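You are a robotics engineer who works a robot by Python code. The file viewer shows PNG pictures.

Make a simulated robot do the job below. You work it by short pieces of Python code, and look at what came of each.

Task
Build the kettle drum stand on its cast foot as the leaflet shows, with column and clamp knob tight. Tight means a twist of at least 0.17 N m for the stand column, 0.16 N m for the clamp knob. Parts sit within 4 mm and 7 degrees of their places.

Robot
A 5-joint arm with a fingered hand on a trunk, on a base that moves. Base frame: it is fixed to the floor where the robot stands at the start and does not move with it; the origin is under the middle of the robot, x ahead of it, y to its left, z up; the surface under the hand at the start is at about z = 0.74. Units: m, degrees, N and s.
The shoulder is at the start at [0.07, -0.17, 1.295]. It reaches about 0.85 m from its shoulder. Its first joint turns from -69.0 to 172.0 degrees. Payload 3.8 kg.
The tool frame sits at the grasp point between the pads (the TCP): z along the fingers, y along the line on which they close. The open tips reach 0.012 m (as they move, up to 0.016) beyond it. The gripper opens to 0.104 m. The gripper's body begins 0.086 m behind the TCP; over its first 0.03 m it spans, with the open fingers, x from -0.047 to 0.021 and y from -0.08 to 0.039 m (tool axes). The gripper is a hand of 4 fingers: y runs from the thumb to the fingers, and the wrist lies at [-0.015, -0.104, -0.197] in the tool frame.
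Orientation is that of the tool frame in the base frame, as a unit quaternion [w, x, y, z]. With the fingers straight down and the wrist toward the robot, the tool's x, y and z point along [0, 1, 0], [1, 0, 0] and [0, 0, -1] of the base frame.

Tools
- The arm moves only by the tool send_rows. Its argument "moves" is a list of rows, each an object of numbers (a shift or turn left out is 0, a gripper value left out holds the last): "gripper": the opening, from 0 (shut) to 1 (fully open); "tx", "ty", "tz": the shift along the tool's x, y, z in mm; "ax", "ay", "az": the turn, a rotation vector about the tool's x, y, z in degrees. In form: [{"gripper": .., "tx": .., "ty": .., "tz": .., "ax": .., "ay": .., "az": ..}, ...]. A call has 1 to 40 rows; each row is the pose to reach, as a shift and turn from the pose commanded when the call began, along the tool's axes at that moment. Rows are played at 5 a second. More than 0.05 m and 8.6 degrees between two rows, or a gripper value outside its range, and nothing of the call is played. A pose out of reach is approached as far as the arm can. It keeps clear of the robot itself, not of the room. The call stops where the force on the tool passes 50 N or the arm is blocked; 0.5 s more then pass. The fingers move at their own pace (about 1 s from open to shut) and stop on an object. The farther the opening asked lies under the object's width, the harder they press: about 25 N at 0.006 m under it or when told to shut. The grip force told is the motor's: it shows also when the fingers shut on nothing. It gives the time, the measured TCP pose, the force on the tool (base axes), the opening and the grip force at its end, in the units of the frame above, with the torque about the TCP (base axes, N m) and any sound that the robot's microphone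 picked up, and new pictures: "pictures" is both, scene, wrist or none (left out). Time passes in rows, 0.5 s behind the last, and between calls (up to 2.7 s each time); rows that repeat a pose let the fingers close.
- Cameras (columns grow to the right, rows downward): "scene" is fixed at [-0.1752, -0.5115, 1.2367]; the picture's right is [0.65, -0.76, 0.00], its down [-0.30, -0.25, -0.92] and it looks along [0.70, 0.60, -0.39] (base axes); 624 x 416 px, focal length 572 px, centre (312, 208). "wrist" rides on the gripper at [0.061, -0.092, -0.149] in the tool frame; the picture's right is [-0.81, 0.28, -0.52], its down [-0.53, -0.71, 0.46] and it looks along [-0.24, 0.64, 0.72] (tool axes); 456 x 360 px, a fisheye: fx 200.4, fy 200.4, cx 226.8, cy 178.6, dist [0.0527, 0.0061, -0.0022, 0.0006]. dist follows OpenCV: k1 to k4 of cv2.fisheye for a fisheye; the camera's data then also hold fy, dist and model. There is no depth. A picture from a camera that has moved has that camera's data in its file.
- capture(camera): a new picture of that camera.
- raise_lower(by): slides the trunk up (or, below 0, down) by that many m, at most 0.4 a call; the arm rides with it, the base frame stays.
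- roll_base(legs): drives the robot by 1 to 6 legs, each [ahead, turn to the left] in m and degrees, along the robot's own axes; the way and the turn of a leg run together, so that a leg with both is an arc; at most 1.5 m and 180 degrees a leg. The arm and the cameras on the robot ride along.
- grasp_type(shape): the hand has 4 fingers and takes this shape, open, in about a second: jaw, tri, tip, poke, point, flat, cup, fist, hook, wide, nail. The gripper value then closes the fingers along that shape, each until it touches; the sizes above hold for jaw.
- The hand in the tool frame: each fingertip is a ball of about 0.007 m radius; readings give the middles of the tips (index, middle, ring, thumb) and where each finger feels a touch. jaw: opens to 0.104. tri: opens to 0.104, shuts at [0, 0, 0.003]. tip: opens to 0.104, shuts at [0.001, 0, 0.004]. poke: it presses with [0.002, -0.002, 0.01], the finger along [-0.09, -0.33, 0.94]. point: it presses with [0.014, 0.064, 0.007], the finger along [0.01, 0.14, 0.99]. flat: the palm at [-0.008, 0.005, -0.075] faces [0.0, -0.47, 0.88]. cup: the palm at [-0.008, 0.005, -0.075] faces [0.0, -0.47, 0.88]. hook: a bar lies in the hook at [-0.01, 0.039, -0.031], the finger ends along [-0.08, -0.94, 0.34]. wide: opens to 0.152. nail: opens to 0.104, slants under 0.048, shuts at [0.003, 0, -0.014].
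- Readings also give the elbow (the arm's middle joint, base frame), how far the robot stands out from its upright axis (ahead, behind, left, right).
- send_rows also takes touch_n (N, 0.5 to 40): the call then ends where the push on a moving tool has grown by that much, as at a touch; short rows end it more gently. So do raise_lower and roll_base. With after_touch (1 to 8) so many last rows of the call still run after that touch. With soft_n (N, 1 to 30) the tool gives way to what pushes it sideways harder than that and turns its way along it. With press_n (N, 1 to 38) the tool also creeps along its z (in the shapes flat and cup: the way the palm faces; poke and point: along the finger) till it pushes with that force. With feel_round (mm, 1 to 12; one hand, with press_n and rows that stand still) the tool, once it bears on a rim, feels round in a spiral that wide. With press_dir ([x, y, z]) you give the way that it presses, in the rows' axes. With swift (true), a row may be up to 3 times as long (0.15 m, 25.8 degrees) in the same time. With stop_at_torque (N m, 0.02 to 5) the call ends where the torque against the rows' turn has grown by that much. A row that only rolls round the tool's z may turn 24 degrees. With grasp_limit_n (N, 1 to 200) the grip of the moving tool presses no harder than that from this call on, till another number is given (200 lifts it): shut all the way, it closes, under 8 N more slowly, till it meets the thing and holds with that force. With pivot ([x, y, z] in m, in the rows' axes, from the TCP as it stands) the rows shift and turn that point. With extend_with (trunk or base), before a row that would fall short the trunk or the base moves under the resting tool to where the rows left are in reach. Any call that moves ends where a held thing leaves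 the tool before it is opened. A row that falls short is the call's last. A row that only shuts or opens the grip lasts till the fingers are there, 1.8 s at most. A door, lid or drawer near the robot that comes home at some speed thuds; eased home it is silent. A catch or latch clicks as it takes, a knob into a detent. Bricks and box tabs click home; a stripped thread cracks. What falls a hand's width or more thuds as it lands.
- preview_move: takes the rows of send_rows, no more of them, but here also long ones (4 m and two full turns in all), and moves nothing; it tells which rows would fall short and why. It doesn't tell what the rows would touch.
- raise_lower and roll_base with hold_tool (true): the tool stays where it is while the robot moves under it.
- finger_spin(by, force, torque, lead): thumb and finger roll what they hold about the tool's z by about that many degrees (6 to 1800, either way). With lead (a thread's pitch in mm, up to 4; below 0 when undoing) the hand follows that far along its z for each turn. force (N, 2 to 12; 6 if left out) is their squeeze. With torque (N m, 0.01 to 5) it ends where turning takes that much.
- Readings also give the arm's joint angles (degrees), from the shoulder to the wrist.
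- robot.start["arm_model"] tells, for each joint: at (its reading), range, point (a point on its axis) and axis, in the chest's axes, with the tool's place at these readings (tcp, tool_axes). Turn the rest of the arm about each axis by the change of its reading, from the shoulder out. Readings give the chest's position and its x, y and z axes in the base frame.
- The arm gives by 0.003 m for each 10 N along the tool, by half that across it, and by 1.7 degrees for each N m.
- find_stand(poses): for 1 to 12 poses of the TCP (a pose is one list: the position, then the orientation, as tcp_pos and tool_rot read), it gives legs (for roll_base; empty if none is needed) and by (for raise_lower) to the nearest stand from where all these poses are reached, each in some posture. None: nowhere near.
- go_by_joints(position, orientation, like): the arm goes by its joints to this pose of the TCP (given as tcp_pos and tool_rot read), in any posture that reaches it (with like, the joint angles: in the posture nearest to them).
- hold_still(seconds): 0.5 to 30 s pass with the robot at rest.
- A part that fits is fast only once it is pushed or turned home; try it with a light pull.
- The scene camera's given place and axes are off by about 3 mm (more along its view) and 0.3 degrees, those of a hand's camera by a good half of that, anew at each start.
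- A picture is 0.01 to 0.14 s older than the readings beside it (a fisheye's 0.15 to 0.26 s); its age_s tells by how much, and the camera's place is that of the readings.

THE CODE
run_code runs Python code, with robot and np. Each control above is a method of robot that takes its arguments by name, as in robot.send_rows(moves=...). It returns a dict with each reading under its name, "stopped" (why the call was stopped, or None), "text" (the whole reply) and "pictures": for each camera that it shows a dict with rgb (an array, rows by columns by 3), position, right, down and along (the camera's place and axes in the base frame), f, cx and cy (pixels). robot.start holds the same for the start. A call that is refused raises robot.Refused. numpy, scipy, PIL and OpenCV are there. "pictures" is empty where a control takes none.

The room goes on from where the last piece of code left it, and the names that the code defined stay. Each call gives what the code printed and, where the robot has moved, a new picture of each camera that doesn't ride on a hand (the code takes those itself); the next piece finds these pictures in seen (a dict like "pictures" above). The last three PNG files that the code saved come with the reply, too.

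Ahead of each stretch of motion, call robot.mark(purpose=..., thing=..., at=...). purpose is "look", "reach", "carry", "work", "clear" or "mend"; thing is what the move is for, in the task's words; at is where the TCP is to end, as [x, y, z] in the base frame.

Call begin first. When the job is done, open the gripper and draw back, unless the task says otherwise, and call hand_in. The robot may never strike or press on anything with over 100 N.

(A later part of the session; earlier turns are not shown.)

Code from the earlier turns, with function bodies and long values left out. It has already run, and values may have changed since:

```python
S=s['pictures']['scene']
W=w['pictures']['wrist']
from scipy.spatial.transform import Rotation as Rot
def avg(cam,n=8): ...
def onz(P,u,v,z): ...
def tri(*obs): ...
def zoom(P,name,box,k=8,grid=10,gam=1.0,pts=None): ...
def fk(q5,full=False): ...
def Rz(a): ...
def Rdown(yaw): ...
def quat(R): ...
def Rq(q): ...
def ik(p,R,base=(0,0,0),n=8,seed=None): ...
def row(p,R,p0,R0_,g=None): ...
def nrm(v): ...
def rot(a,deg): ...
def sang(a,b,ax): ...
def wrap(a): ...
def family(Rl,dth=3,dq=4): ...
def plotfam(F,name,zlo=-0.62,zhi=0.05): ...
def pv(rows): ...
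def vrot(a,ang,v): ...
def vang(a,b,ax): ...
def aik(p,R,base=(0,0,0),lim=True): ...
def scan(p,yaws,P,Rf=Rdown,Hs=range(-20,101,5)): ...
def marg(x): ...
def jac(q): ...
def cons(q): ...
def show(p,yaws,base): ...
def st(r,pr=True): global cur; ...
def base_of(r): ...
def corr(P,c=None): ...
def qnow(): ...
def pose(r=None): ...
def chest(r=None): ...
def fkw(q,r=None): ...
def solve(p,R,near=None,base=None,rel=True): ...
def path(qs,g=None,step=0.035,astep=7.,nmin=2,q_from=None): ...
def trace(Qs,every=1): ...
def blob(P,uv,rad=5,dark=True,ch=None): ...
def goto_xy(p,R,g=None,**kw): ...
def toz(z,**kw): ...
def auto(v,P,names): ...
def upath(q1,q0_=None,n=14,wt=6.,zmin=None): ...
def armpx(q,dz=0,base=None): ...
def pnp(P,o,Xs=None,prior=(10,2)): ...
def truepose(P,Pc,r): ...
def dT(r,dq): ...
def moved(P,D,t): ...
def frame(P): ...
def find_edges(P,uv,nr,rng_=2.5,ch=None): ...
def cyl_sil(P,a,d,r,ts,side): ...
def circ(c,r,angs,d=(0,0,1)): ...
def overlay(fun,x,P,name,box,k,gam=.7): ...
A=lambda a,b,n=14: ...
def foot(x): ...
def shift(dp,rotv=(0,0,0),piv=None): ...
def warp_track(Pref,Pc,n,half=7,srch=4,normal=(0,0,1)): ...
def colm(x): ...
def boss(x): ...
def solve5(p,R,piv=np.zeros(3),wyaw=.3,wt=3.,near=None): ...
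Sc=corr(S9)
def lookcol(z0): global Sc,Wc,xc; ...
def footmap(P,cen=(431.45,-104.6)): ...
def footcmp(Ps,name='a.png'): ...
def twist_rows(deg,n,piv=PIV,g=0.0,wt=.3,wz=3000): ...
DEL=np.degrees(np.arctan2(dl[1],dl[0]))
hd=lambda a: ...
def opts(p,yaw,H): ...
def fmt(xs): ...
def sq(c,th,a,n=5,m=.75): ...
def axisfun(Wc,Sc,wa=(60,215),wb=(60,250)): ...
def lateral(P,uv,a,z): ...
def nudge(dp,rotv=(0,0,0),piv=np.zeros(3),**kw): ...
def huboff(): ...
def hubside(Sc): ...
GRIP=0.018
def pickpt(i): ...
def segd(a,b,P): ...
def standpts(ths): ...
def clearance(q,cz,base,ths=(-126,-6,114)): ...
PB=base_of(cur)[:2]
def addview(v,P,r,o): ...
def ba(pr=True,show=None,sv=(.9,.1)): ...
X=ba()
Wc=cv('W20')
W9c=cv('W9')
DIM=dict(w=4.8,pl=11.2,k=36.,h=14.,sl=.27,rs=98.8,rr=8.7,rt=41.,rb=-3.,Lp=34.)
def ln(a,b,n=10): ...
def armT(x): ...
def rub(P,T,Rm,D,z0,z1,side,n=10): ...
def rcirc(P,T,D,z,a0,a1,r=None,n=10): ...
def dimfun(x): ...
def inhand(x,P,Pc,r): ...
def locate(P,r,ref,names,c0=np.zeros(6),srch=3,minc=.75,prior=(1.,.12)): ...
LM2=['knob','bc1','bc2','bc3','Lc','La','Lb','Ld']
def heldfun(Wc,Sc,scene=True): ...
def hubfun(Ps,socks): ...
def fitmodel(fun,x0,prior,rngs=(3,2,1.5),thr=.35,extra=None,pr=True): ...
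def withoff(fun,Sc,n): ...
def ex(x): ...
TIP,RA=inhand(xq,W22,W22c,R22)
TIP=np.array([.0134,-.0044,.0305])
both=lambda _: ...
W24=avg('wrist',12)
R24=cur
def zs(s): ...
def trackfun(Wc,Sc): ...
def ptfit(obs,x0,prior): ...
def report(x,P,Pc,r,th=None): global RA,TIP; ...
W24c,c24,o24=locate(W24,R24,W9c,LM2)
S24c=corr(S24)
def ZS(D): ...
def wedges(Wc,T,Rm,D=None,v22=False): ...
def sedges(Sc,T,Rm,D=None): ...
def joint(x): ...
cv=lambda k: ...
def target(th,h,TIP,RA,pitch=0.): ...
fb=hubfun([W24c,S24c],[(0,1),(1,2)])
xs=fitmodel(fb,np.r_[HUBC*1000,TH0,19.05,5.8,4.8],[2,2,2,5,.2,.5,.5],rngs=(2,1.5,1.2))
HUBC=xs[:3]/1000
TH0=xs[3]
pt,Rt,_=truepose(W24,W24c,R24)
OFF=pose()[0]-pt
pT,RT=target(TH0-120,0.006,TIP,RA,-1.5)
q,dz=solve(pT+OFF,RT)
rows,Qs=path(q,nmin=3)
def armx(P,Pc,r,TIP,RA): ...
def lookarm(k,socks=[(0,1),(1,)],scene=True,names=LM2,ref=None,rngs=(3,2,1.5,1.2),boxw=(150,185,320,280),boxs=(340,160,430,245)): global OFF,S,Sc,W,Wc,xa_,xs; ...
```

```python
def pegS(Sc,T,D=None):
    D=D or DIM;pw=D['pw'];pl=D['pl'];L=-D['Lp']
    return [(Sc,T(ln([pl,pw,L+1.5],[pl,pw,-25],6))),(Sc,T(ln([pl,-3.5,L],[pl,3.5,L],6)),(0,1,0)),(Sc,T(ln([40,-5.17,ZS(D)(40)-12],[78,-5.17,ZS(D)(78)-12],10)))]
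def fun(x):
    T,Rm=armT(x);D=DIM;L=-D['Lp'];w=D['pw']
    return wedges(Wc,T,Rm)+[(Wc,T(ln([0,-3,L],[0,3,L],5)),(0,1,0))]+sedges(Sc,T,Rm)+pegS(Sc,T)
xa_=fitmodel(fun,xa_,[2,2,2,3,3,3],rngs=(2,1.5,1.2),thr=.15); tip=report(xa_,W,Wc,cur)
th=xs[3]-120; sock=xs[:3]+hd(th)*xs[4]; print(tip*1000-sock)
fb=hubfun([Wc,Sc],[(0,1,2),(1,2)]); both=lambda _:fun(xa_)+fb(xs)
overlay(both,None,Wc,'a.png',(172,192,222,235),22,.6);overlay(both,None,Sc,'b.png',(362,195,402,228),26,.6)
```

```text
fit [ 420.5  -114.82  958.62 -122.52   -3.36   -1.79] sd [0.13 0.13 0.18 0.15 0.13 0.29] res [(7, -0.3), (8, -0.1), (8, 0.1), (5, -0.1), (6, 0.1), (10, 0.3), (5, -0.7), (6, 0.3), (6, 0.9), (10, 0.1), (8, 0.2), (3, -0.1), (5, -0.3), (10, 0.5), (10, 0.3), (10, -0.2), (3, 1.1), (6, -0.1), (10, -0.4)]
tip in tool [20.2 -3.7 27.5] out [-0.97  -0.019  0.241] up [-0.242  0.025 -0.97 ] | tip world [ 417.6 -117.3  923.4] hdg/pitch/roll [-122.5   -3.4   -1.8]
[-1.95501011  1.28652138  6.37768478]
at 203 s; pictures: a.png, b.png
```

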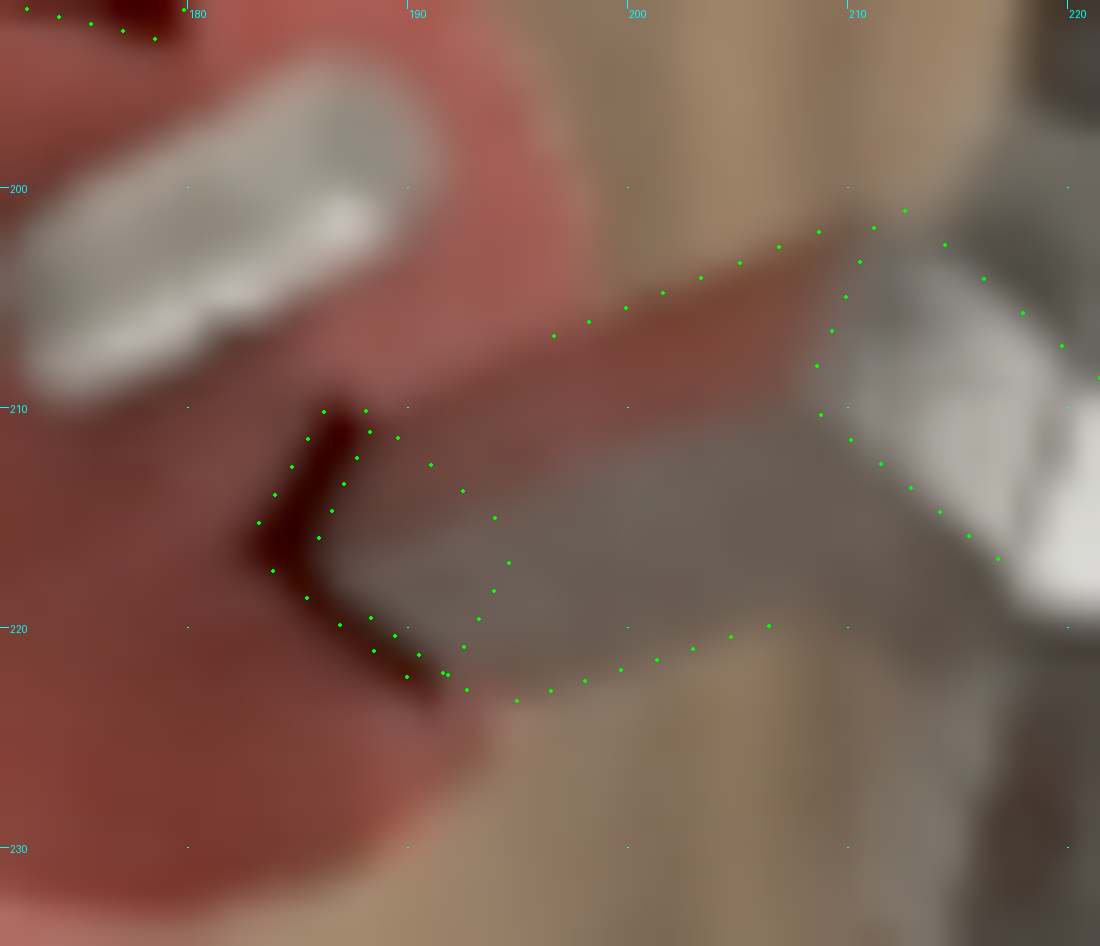

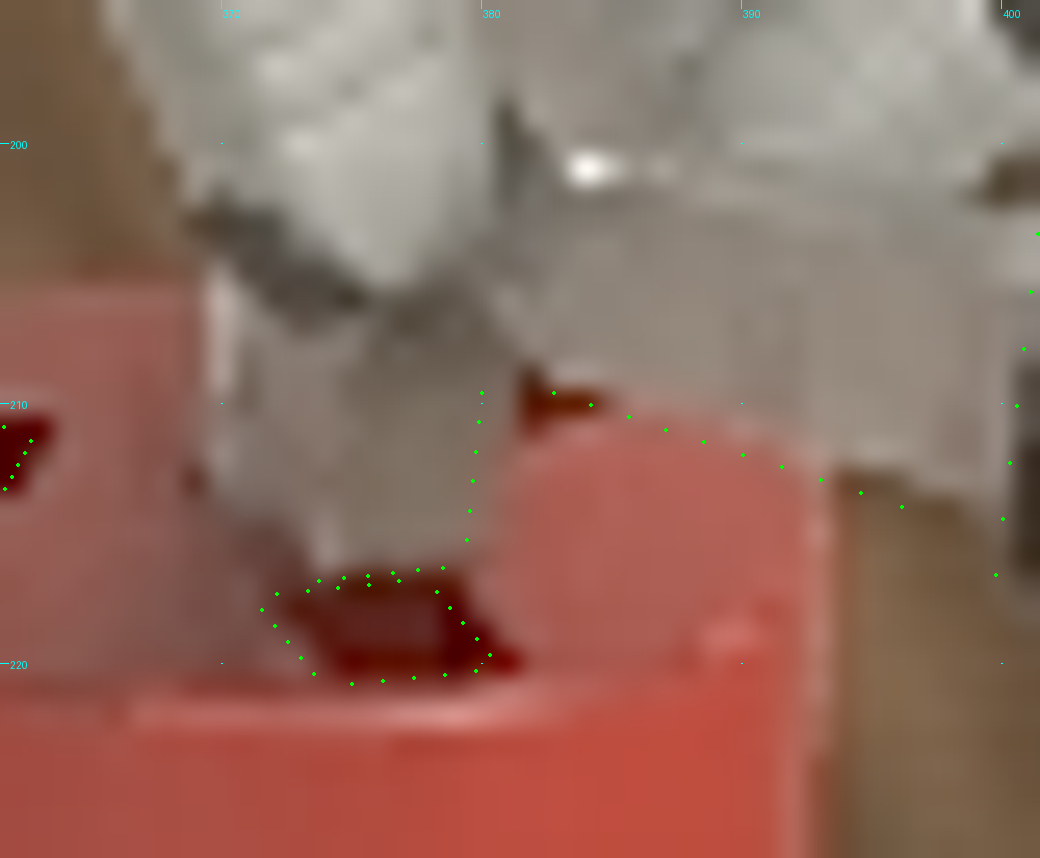

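```python
nudge([0.0015,-0.0003,-0.001],(0,0,-2.5),piv=TIP.copy(),wyaw=2.,wt=2.)
z0=cur['tcp_pos'][2]
st(robot.raise_lower(by=-0.03,touch_n=3)); print(cur['fingertips'],'sank',z0-cur['tcp_pos'][2])
```

```text
solve5 pos err [ 0.   -0.01  0.  ] rot err [0.1  0.08 0.01] dq [ 1.1 -0.5 -1.  -1.3  1.2]
t 204.0 stop None | tcp [0.4136, -0.1334, 0.9538] yaw -33.9 zaxis [-0.104 -0.148 -0.984] | F [0.7, -0.4, -0.6] T [-0.03, 0.0, -0.02] | w 0.0063 10.2 | q [-15.0, 38.8, 0.0, 117.4, 0.0, -106.5, 83.3] chest [-0.1018, -0.0431, 1.4037]
    {'touch': [[0.0085, 0.0034, 0.0027], [-0.0088, 0.0025, 0.0042], None, [-0.0001, -0.0072, 0.0032]], "joints allow a turn about the tool's z of": [0.0, 0.0]}
   fk moved [ 1.5 -1.1 -0.8] joint miss [-0.06  0.14 -0.05  0.05  0.09]
t 206.4 stop the force on the tool changed by as much as was asked; the commanded pose is now the measured one | tcp [0.4144, -0.1327, 0.9288] yaw -33.9 zaxis [-0.1   -0.15  -0.984] | F [-0.4, 0.0, 2.2] T [0.04, -0.05, -0.03] | w 0.006 10.0 | q [-15.1, 39.0, 0.0, 117.5, 0.0, -106.5, 83.4] chest [-0.1016, -0.0427, 1.3784]
    {'touch': [[0.0103, 0.0045, 0.007], [-0.0089, 0.0039, 0.0041], None, [-0.0017, -0.0057, 0.0034]]}
[[0.009, 0.0079, 0.0037], [-0.0093, 0.0088, 0.0037], [-0.025, -0.0046, -0.0656], [-0.0013, -0.0118, 0.0036]] sank 0.025000000000000022
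at 206 s; pictures: scene
```

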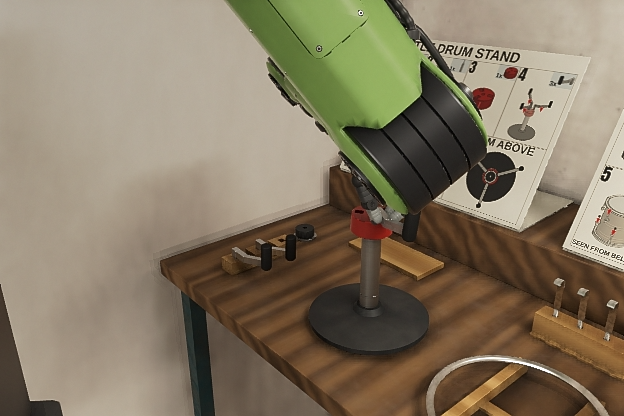

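```python
W=avg('wrist',10);S=avg('scene',10)
zoom(W,'a.png',(150,170,320,280),8,gam=.7);zoom(S,'b.png',(340,170,430,255),11,gam=.7)
```

```text
at 206 s; pictures: a.png, b.png
```

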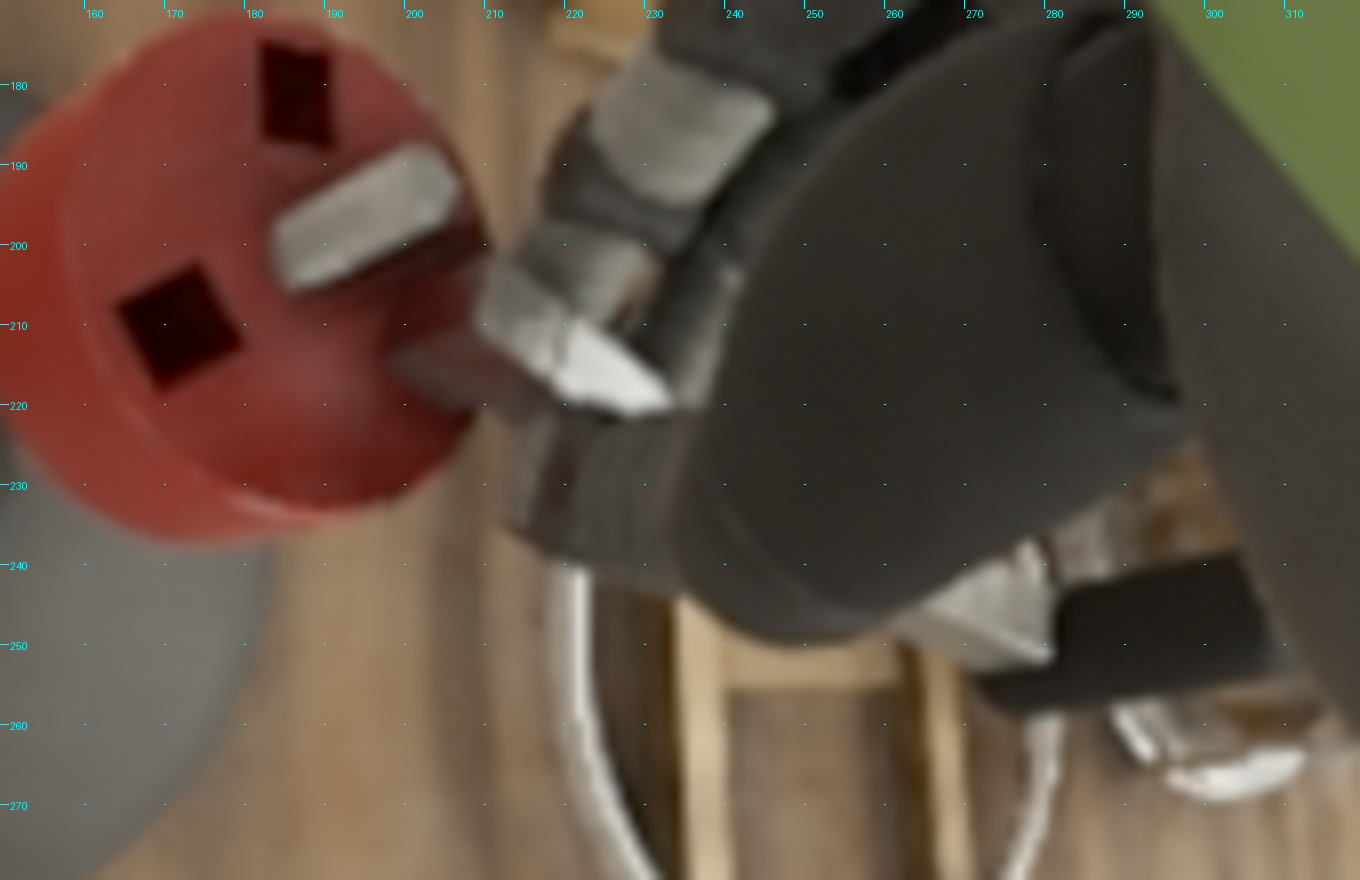

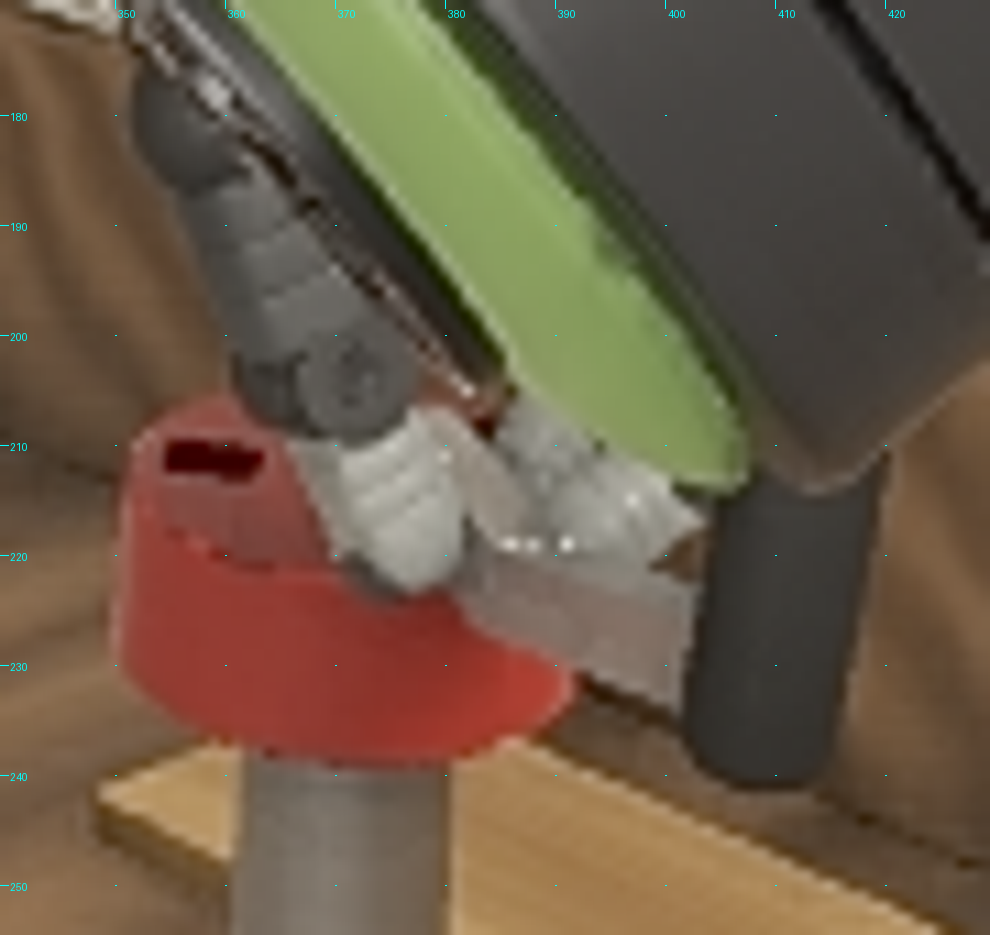

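```python
import inspect
S=avg('scene',3); W=avg('wrist',3)
from PIL import Image
Image.fromarray(np.uint8(np.clip(S['rgb'],0,255))).resize((1248,832),Image.LANCZOS).save('s.png')
Image.fromarray(np.uint8(np.clip(W['rgb'],0,255))).resize((1368,1080),Image.LANCZOS).save('w.png')
```

```text
at 206 s; pictures: s.png, w.png
```

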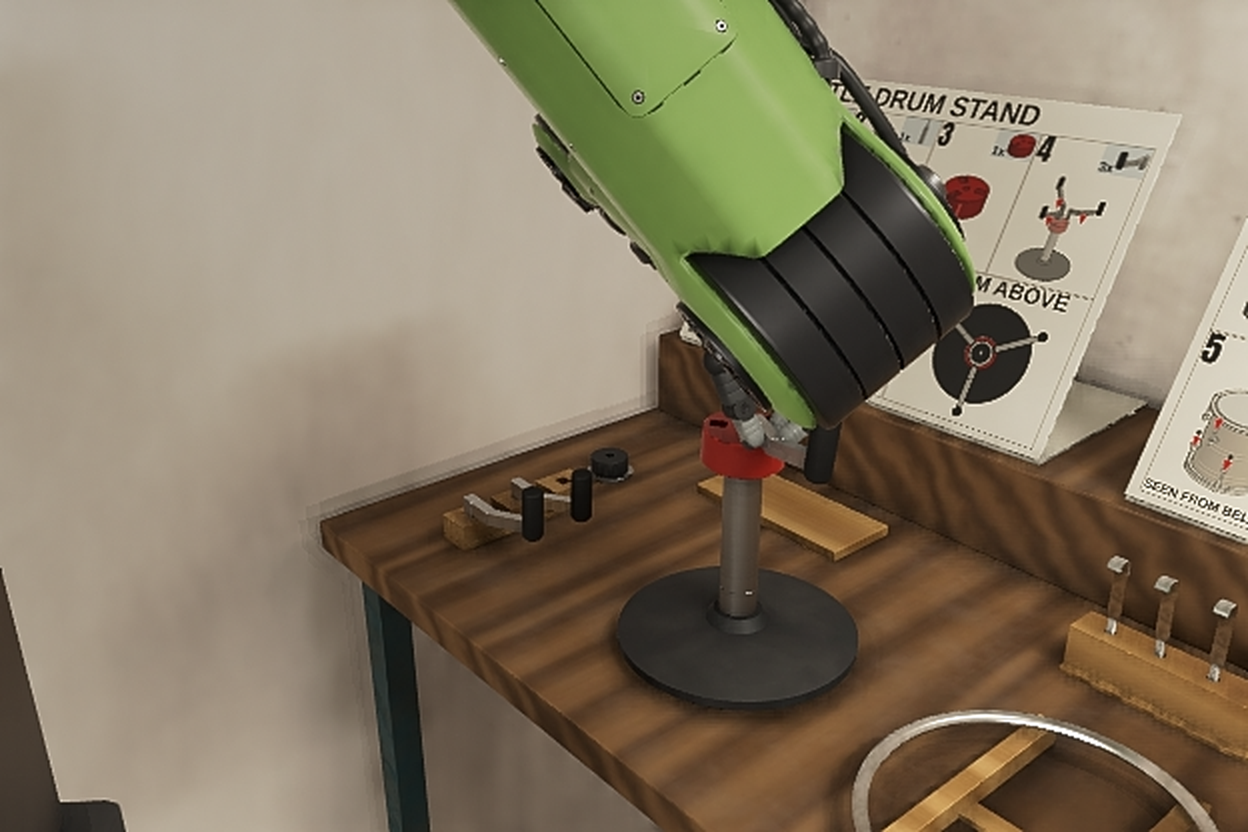

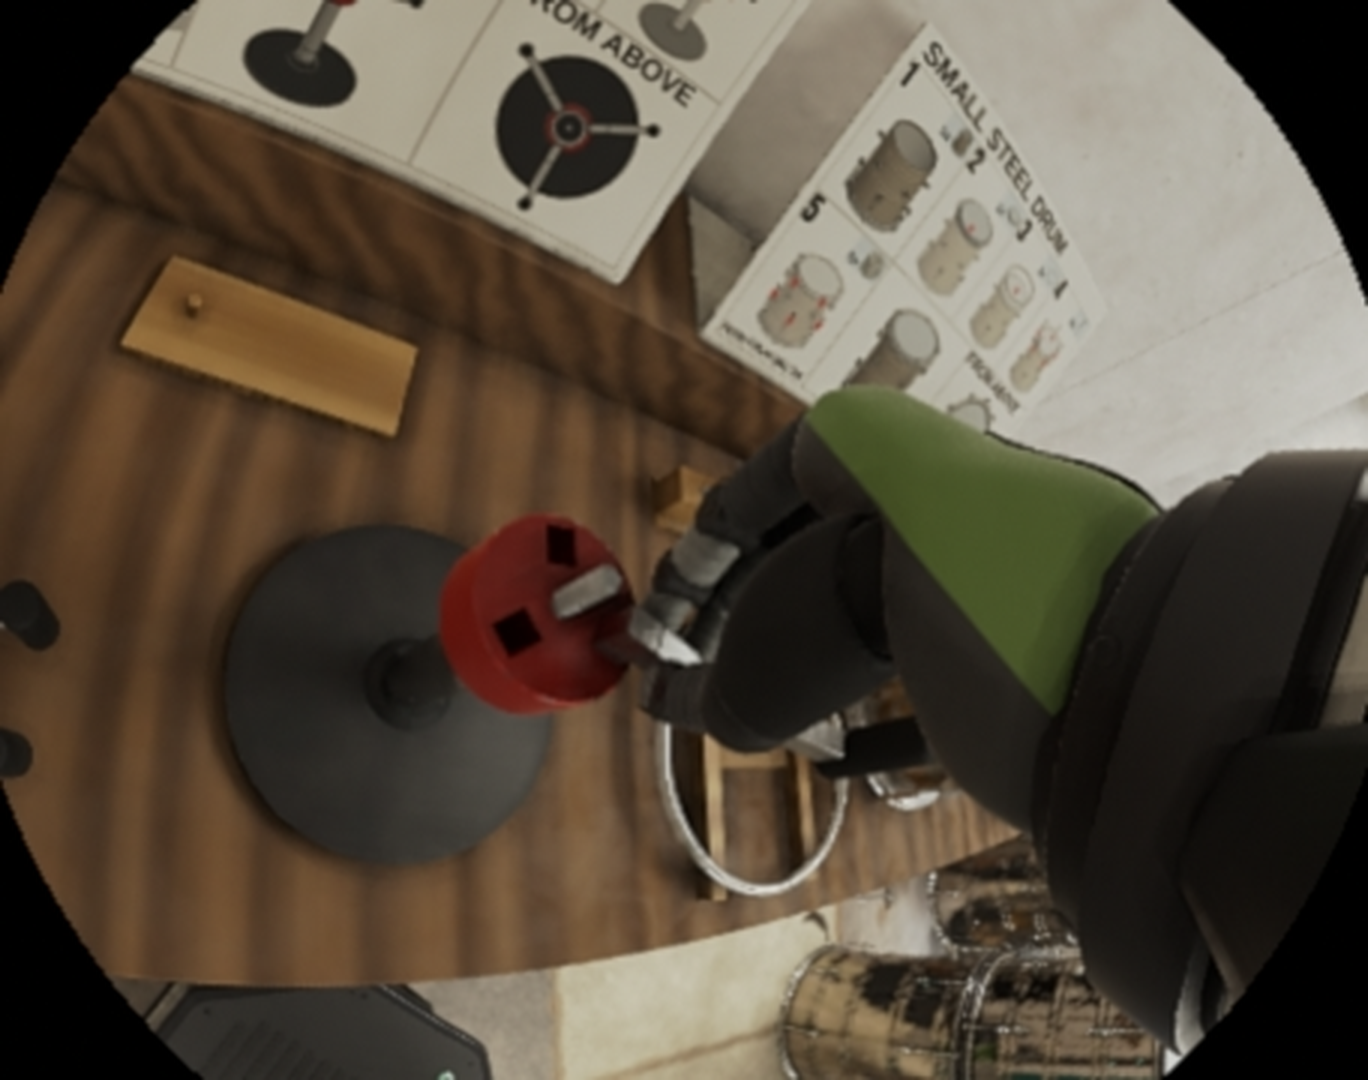

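```python
print(DIM,GRIP,DEL,TH0,HUBC,PB)
p,R=pose()
robot.mark(purpose='clear',thing='first arm',at=[float(p[0]),float(p[1]),float(p[2]+0.07)])
r=st(robot.send_rows(moves=[{'gripper':0.28}]))
print(r['text'])
```

```text
{'w': np.float64(5.171472418994828), 'pl': np.float64(11.36480008959559), 'k': np.float64(36.207158755869536), 'h': np.float64(11.85499904185113), 'sl': np.float64(0.3239863633554224), 'rs': np.float64(96.81030402684078), 'rr': np.float64(8.641253616196217), 'rt': np.float64(47.502108024126564), 'rb': np.float64(5.032564933642464), 'Lp': np.float64(35.01055233129046), 'pw': np.float64(4.6650187519898045), 'z0': np.float64(0.5048176787886629)} 0.018 -99.58205768233299 -5.735142830320218 [ 0.4313951  -0.10338465  0.91695484] (-0.1021238, -0.0445471)
t 207.9 stop None | tcp [0.4147, -0.1338, 0.9287] yaw -33.8 zaxis [-0.104 -0.148 -0.984] | F [0.1, 0.3, 0.6] T [0.0, -0.01, 0.01] | w 0.0294 0.0 | q [-15.0, 38.9, 0.0, 117.4, 0.0, -106.4, 83.3] chest [-0.1017, -0.0427, 1.3784]
    {'mean force': [-0.07, -0.14, 0.72], "joints allow a turn about the tool's z of": [0.0, 0.0]}
time: 207.9
tcp_pos: [0.4147, -0.1338, 0.9287]
tool_rot: [0.041, 0.878, 0.469, -0.081]
contact_force: [0.1, 0.3, 0.6]
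mean force: [-0.07, -0.14, 0.72]
wrist_torque: [0.0, -0.01, 0.01]
grip_width: 0.0294
gripper_force: 0.0
shape: tri
fingertips: [[0.0079, 0.0223, 0.0036], [-0.0085, 0.0207, 0.0039], [-0.0251, -0.0071, -0.0556], [0.0, -0.0231, 0.0034]]
joint angles: [-15.0, 38.9, 0.0, 117.4, 0.0, -106.4, 83.3]
elbow: [0.1855, -0.2959, 1.1154]
joints allow a turn about the tool's z of: [0.0, 0.0]
trunk travel left (down, up): [-0.832, 0.108]
robot x, y, heading: [-0.1036, -0.0431, 44.0]
stands out: [0.394, 0.272, 0.309, 0.484]
chest position: [-0.1017, -0.0427, 1.3784]
chest axes: [[0.7206, 0.6934, 0.0], [-0.6934, 0.7206, 0.0002], [0.0002, -0.0002, 1.0]]
at 208 s; pictures: scene
```

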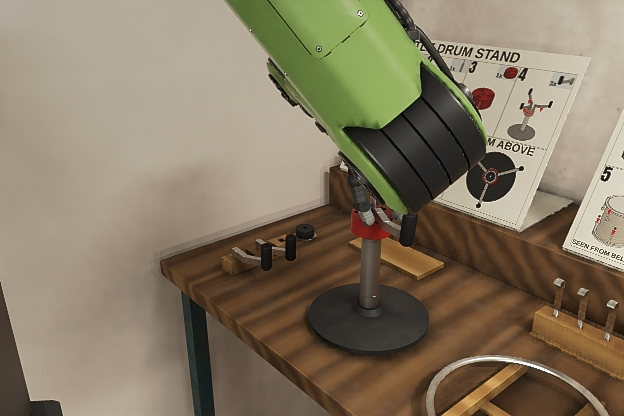

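```python
r=toz(1.005)
```

```text
t 209.4 stop None | tcp [0.4137, -0.1341, 1.0044] yaw -33.8 zaxis [-0.104 -0.148 -0.984] | F [-0.5, -0.4, -0.1] T [0.03, -0.01, 0.01] | w 0.0293 0.0 | q [-15.1, 38.9, 0.0, 117.5, 0.0, -106.6, 83.3] chest [-0.1008, -0.0425, 1.4559]
at 209 s; pictures: scene
```

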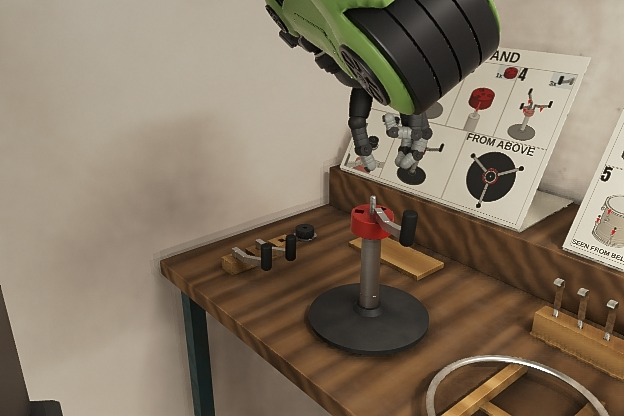

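```python
S=avg('scene',12); W=avg('wrist',12)
zoom(S,'a.png',(335,180,435,260),12)
zoom(W,'b.png',(110,140,330,300),6)
```

```text
at 209 s; pictures: a.png, b.png
```

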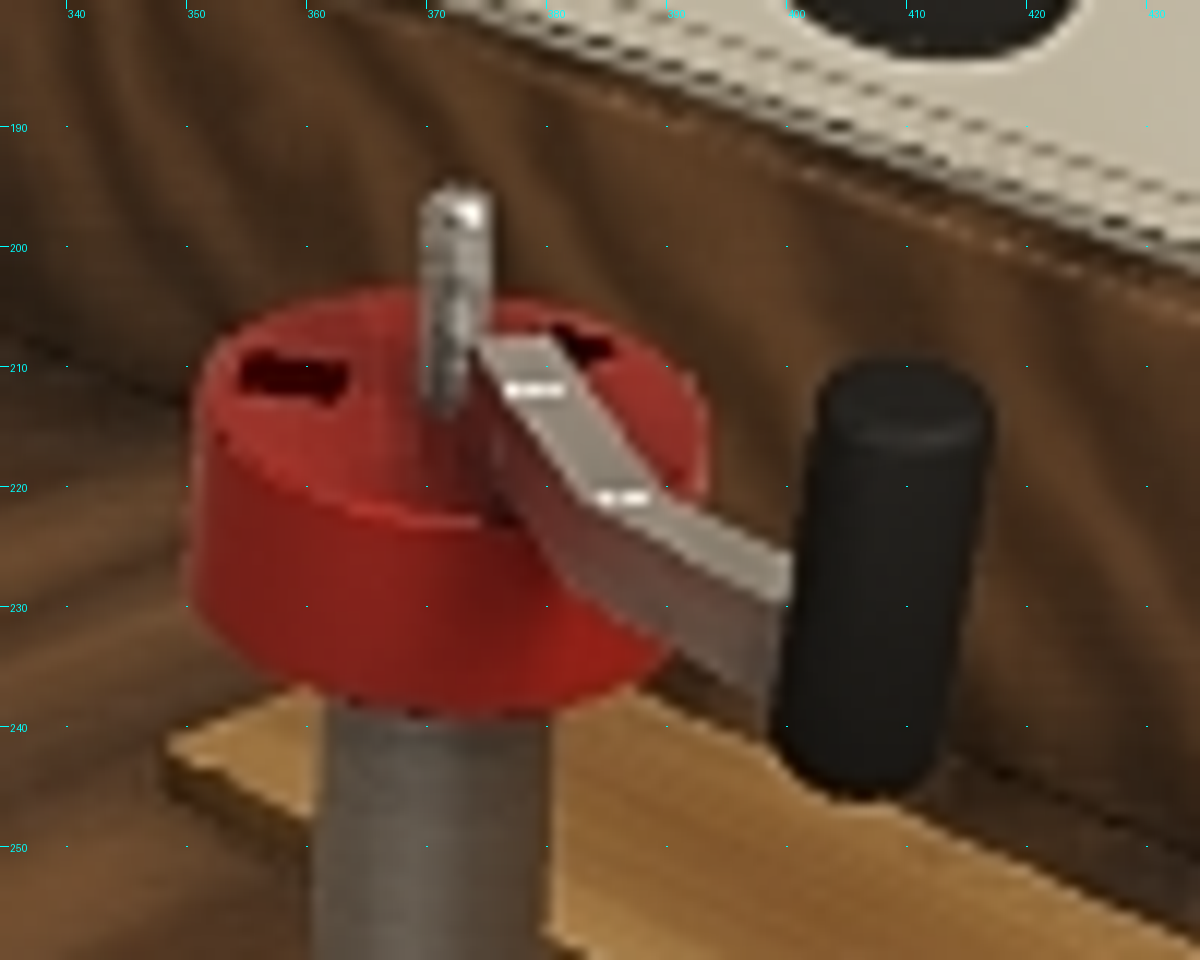

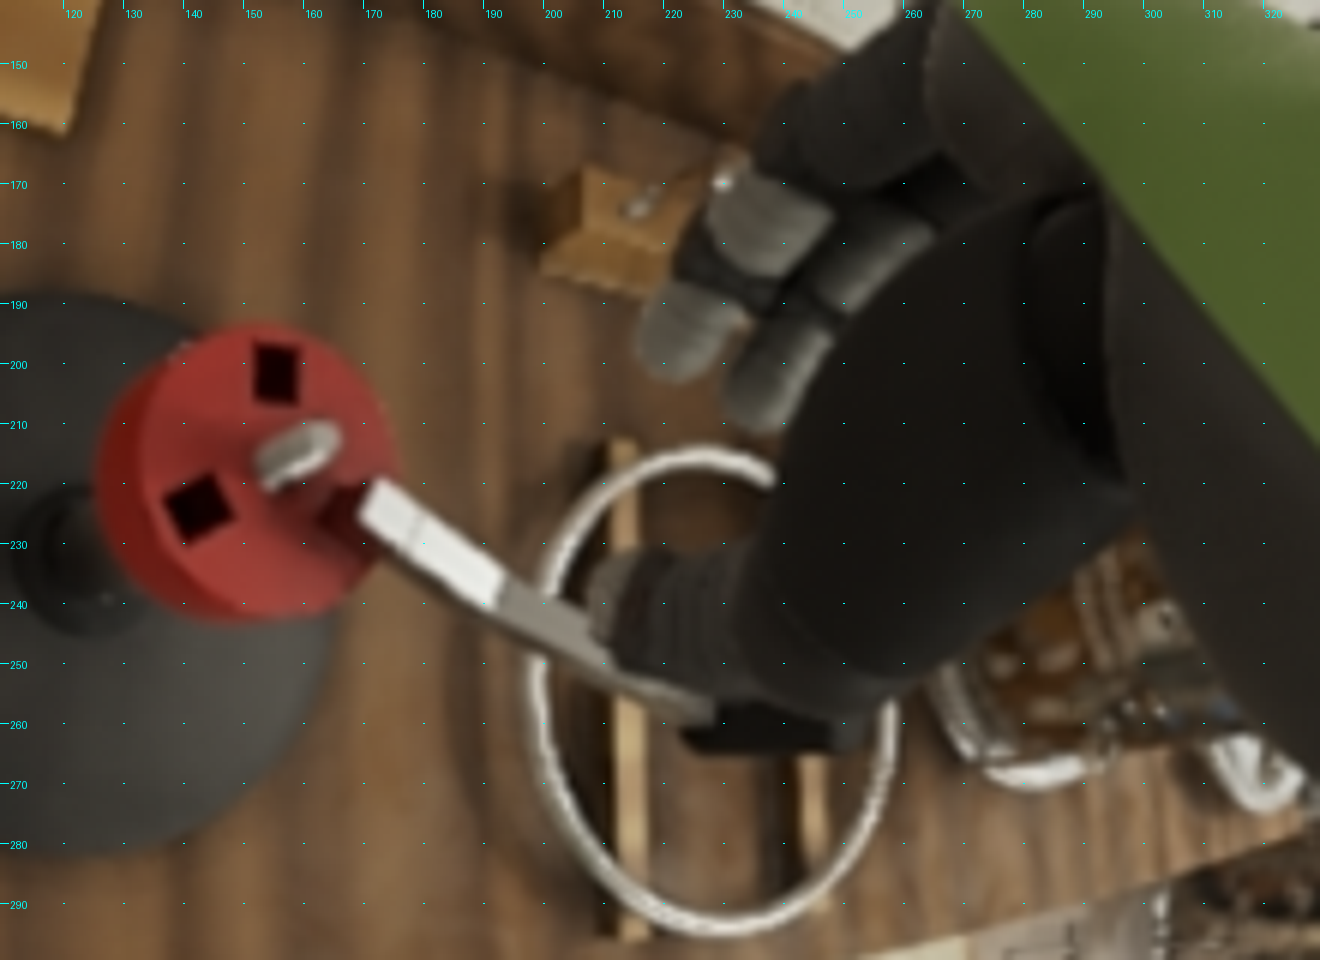

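```python
Wc,c,o=locate(W,cur,W9c,LM2); Sc=corr(S)
fb=hubfun([Wc,Sc],[(0,1),(1,)]); xs=fitmodel(fb,np.r_[HUBC*1000,TH0,19.03,6.0,4.8],[1,1,.5,5,.1,.3,.3],rngs=(2,1.5,1.2))
def seatfun(x):
    T,Rm=armT(x);D=DIM;b=D['w'];zs=ZS(D);h=D['h']
    o=[]
    for P in (Wc,Sc):
        o+=[(P,T(ln([2,b,0],[34,b,0]))),(P,T(ln([2,-b,0],[34,-b,0]))),(P,T(ln([0,-3.5,0],[0,3.5,0],5))),(P,T(ln([36.2,-3.5,0],[36.2,3.5,0],5)))]
    o+=[(Sc,T(ln([42,b,zs(42)],[75,b,zs(75)]))),(Sc,T(ln([42,-b,zs(42)],[80,-b,zs(80)]))),(Sc,T(ln([42,-b,zs(42)-h],[60,-b,zs(60)-h]))),(Wc,T(ln([40,b,zs(40)],[56,b,zs(56)])))]
    return o+sedges(Sc,T,Rm)
th=xs[3]-120
x0=np.r_[xs[:3]+hd(th)*13.3+[0,0,14],th,-3,0]
xa1=fitmodel(seatfun,x0,[1.5,1.5,3,3,3,3],rngs=(3,2,1.5,1.2),thr=.15)
d=xa1[:3]-xs[:3]; print('radial %.1f tang %.1f up %.1f'%(d@hd(th),d@hd(th+90),d[2]))
overlay(seatfun,xa1,Wc,'b.png',(120,180,270,280),8);overlay(seatfun,xa1,Sc,'a.png',(335,180,435,260),12)
```

```text
landmarks ['bc1', 'bc2', 'bc3', 'Lc', 'La', 'Lb', 'Ld'] res 0.14 0.3 true-read [-0.3 -0.5  0.7] [ 0.   -0.03 -0.07]
fit [ 430.44 -104.11  918.62   -3.58   18.86    5.83    4.65] sd [0.12 0.12 0.19 0.35 0.1  0.1  0.1 ] res [(5, -0.1), (5, -0.1), (5, 0.2), (5, -0.3), (5, -0.1), (5, -0.0), (5, -0.4), (5, -0.0), (5, -0.1), (5, -0.0), (5, 0.6), (5, 0.6)]
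fit [ 421.68 -116.52  932.96 -123.91   -7.36   -2.01] sd [0.17 0.16 0.23 0.2  0.19 0.57] res [(10, 0.1), (10, 0.5), (5, -0.3), (5, -0.1), (10, -0.3), (10, -0.4), (5, 0.4), (5, -0.3), (9, 0.1), (10, -0.2), (10, -0.2), (8, 0.7), (10, 0.0), (10, 0.1), (10, 0.2)]
radial 15.2 tang -0.4 up 14.3
at 209 s; pictures: b.png, a.png
```

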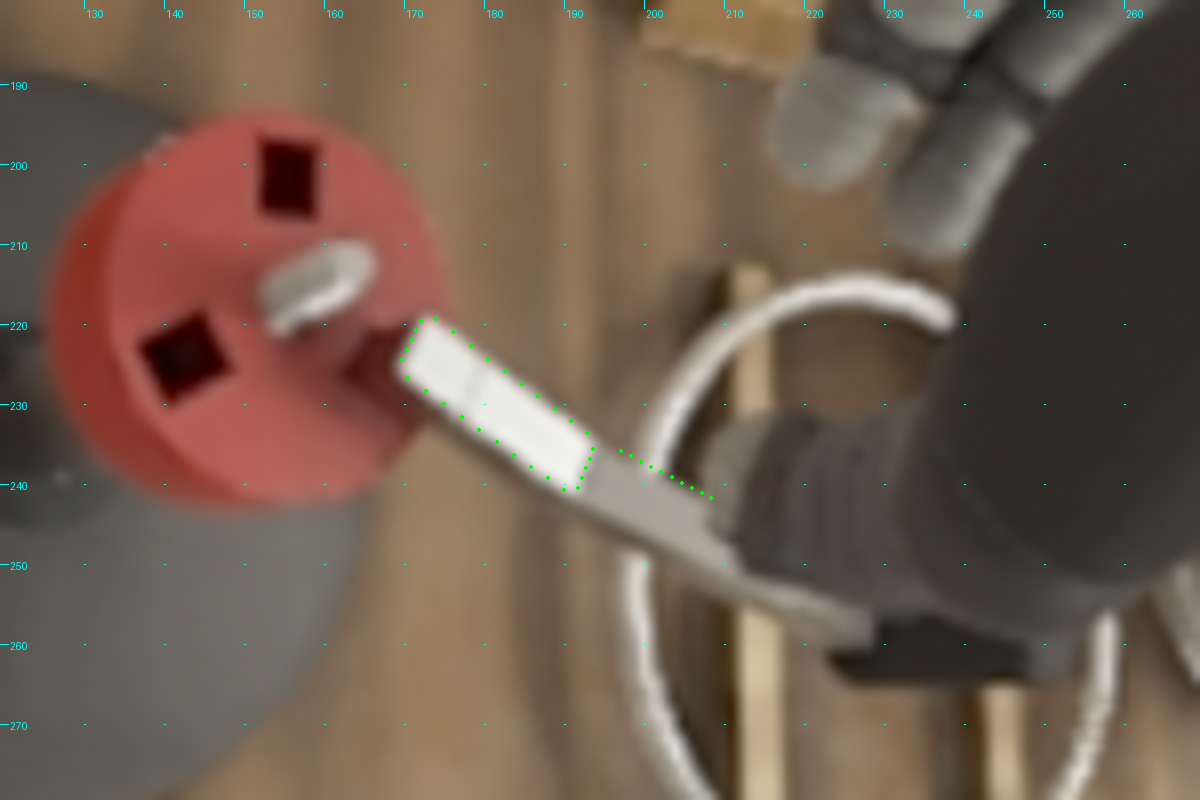

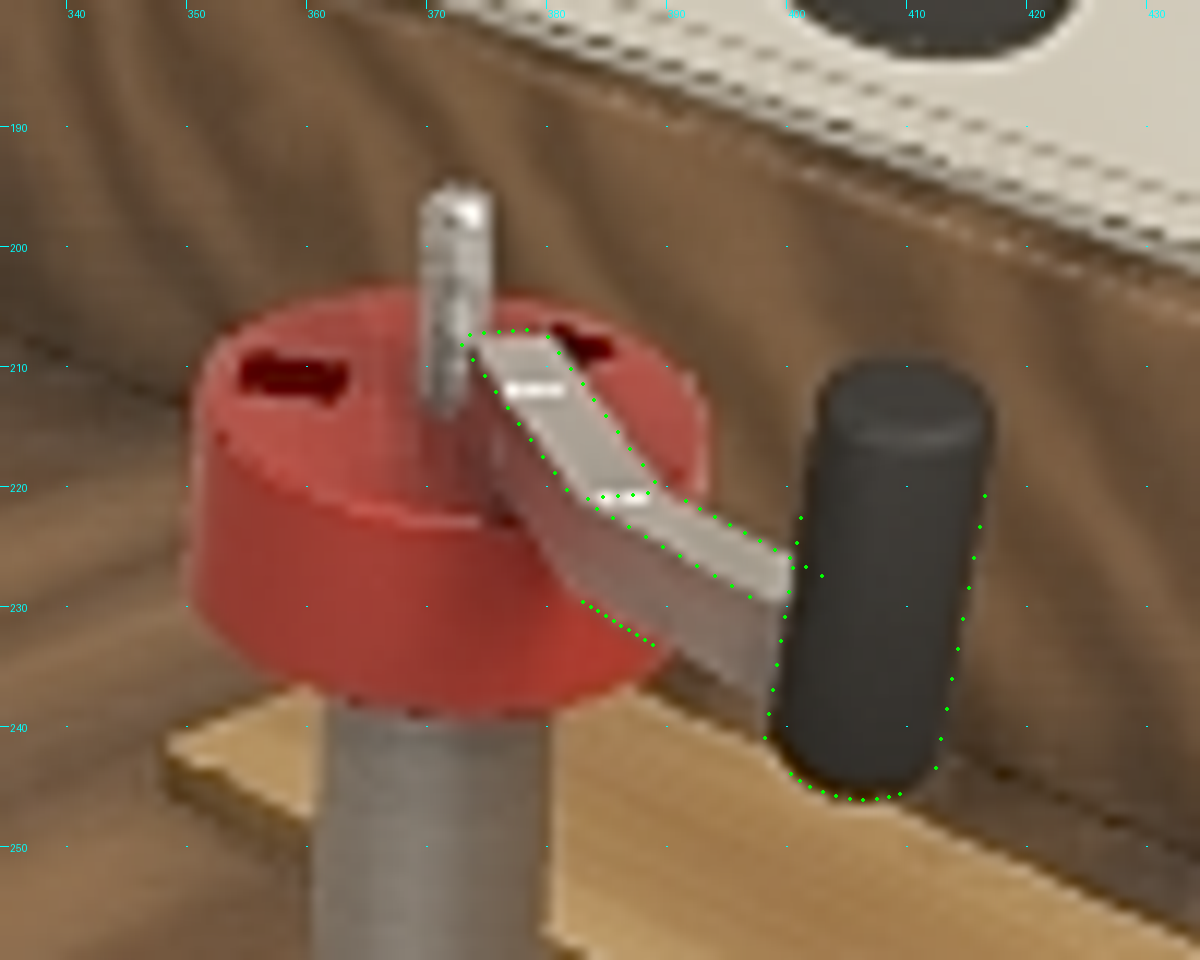

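```python
def hubfun6(Ps,socks,rim=True):
    def fun(x):
        c=np.array(x[:3])/1000;o=[]; Rh=Rot.from_rotvec(np.radians([x[7],x[8],0])).as_matrix()
        for P,ks in zip(Ps,socks):
            for k in ks:
                th=x[3]+120*k;cc=c+Rh@hd(th)*x[4]/1000;e1=Rh@hd(th)/1000;e2=Rh@hd(th+90)/1000;a,b=x[5],x[6];t=np.linspace(-.7,.7,5)[:,None]
                o+=[(P,s,(1,0,0)) for s in(cc+e1*a+t*b*e2,cc+e2*b-t*a*e1,cc-e1*a-t*b*e2,cc-e2*b+t*a*e1)]
        return o
    return fun
xs6=fitmodel(hubfun6([Wc,Sc],[(0,1),(0,1)]),np.r_[xs,0,0],[1,1,1,5,.05,.1,.1,4,4],rngs=(2,1.5,1.2))
print(X['e1'],X['e2'],X['r1'],X['r2'])
GRIP=0.024
p2=pickpt(2); p2[2]=0.779
for H in (66,70,72,74,76,80):
    for x in opts(p2,DEL+90,H):
        print(H,np.round(x,2),clearance(x[:5],x[5],(PB[0],PB[1],H),ths=(-124,))[1])
print(base_of(cur))
```

```text
fit [ 430.48 -104.11  917.44   -3.76   18.86    5.87    4.69    6.14   -2.5 ] sd [0.11 0.1  0.28 0.32 0.05 0.07 0.07 1.31 0.95] res [(5, -0.0), (5, -0.1), (5, -0.1), (5, -0.0), (5, 0.1), (5, 0.0), (5, -0.4), (5, -0.1), (5, 0.3), (5, 0.4), (3, 0.6), (5, 0.1), (5, -0.2), (5, -0.2), (5, 0.5), (5, 0.3)]
[0.412643   0.17122325 0.78173731] [0.46183149 0.16298314 0.78167137] [0.39660952 0.07338106 0.82277363] [0.445809   0.06538849 0.82277085]
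66 [ -6.07  36.82 107.22 -93.72  82.07   1.23] {'col': ('elb', 69), -124: ('elb', 37)}
70 [-11.27  37.83 100.65 -85.42  88.57   1.28] {'col': ('fore', 89), -124: ('elb', 44)}
72 [-13.46  38.2   97.52 -81.75  91.57   1.3 ] {'col': ('fore', 98), -124: ('elb', 54)}
74 [-14.89  38.39  94.29 -78.61  94.07   1.32] {'col': ('fore', 107), -124: ('elb', 67)}
76 [-17.11  38.66  91.43 -75.22  97.07   1.34] {'col': ('fore', 116), -124: ('elb', 81)}
80 [-19.29  38.64  85.13 -69.59 101.57   1.37] {'col': ('fore', 132), -124: ('elb', 109)}
(-0.1011603, -0.04284665, np.float64(43.89385356530296))
at 209 s; pictures: none, as the robot has not moved
```

```python
robot.mark(purpose='reach',thing='second arm',at=[float(v) for v in p2])
r=st(robot.roll_base(legs=[[0,29.0]])); print(base_of(cur))
q,dz=solve(p2,Rdown(DEL+90)); print(q.round(1),dz)
rows,Qs=path(q,g=0.32); trace(Qs)
```

```text
t 211.4 stop None | tcp [0.3947, 0.1261, 1.0046] yaw -5.0 zaxis [-0.018 -0.181 -0.983] | F [0.4, 0.2, 0.6] T [0.03, -0.01, 0.0] | w 0.0293 0.1 | q [-15.1, 38.9, 0.0, 117.5, 0.0, -106.6, 83.3] chest [-0.1008, -0.0427, 1.4559]
(-0.10094845, -0.04317745, np.float64(72.72834937628342))
[-14.2  38.3  96.7 -80.8  92.6] -0.1460107373384387
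    [ -15.   39.  115. -104.   84.] [0.401 0.129 0.997] tilt 9.5 yaw -6
    [-15.  39. 111. -98.  86.] [0.415 0.134 0.98 ] tilt 7.2 yaw -6
    [-15.  39. 104. -90.  89.] [0.437 0.138 0.953] tilt 3.6 yaw -8
    [-14.  38.  99. -84.  92.] [0.451 0.139 0.935] tilt 1.2 yaw -9
    [-14.  38.  97. -81.  93.] [0.458 0.139 0.926] tilt 0.0 yaw -10
    [-14.  38.  97. -81.  93.] [0.458 0.139 0.926] tilt 0.0 yaw -10
at 211 s; pictures: scene
```

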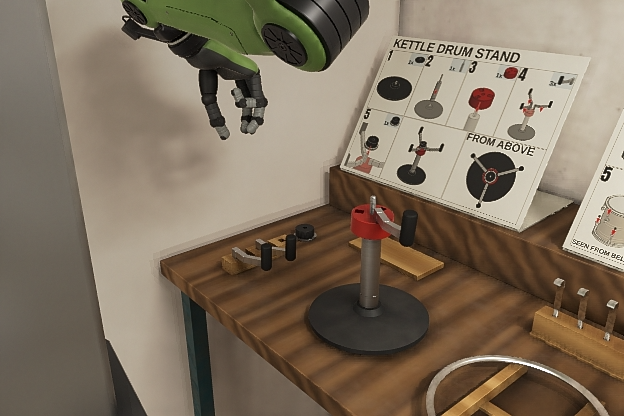

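```python
print(clearance(q,cur['chest position'][2]+dz,base_of(cur),ths=(-124,)))
r=st(robot.send_rows(moves=rows))
r=toz(0.812)
```

```text
(array([ 0.27179451, -0.12415316,  1.04450769]), {'col': ('fore', 101), -124: ('elb', 58)})
t 212.7 stop None | tcp [0.4571, 0.1379, 0.9256] yaw -9.7 zaxis [-0.004 -0.001 -1.   ] | F [-0.9, -0.3, -0.4] T [-0.01, -0.01, -0.01] | w 0.0326 0.1 | q [-14.1, 38.2, 0.0, 96.8, 0.0, -81.1, 92.5] chest [-0.1009, -0.0422, 1.4559]
    {"joints allow a turn about the tool's z of": [0.0, 0.0]}
t 214.6 stop None | tcp [0.4562, 0.1383, 0.8127] yaw -9.6 zaxis [-0.004 -0.001 -1.   ] | F [0.2, -0.9, 0.3] T [0.02, -0.01, 0.01] | w 0.0326 0.1 | q [-14.1, 38.1, 0.0, 96.4, 0.0, -80.7, 92.4] chest [-0.1013, -0.0438, 1.3442]
at 215 s; pictures: scene
```

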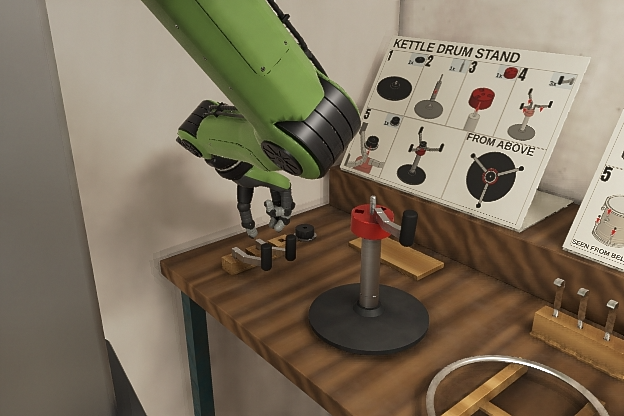

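```python
print(LM2,list(X.keys()))
W=avg('wrist',10); S=avg('scene',8)
Wc,c,o=locate(W,cur,W9c,LM2); Sc=corr(S)
def blockfun(x):
    T,Rm=armT(x);D=DIM;b=D['w'];zs=ZS(D);h=D['h']
    P=Wc
    return [(P,T(ln([2,b,0],[34,b,0]))),(P,T(ln([2,-b,0],[34,-b,0]))),(P,T(ln([0,-3.5,0],[0,3.5,0],5))),(P,T(ln([42,b,zs(42)],[70,b,zs(70)])))]
x0=np.r_[X['e2']*1000,DEL,-3,0]
overlay(blockfun,x0,Wc,'b.png',(120,150,330,320),6)
zoom(S,'a.png',(190,170,330,290),8)
print(cur['fingertips'])
```

```text
['knob', 'bc1', 'bc2', 'bc3', 'Lc', 'La', 'Lb', 'Ld'] ['stud', 'coltip', 'colsh', 'hub', 'h1', 'h2', 'h3', 'knob', 'bc1', 'bc2', 'bc3', 'r1', 'r2', 'e1', 'e2', 'e3', 'k1', 'blk', 'tc', 'r3', 'blk3', 'Lc', 'La', 'Lb', 'Ld', 'rodsh']
landmarks ['knob', 'Lc', 'La', 'Ld'] res 0.1 0.2 true-read [ 0.2 -0.1  0.3] [ 0.03 -0.03 -0.04]
[[0.0076, 0.0239, 0.0041], [-0.0092, 0.0241, 0.0044], [-0.0251, -0.0067, -0.0556], [-0.0011, -0.0238, 0.0026]]
at 215 s; pictures: b.png, a.png
```

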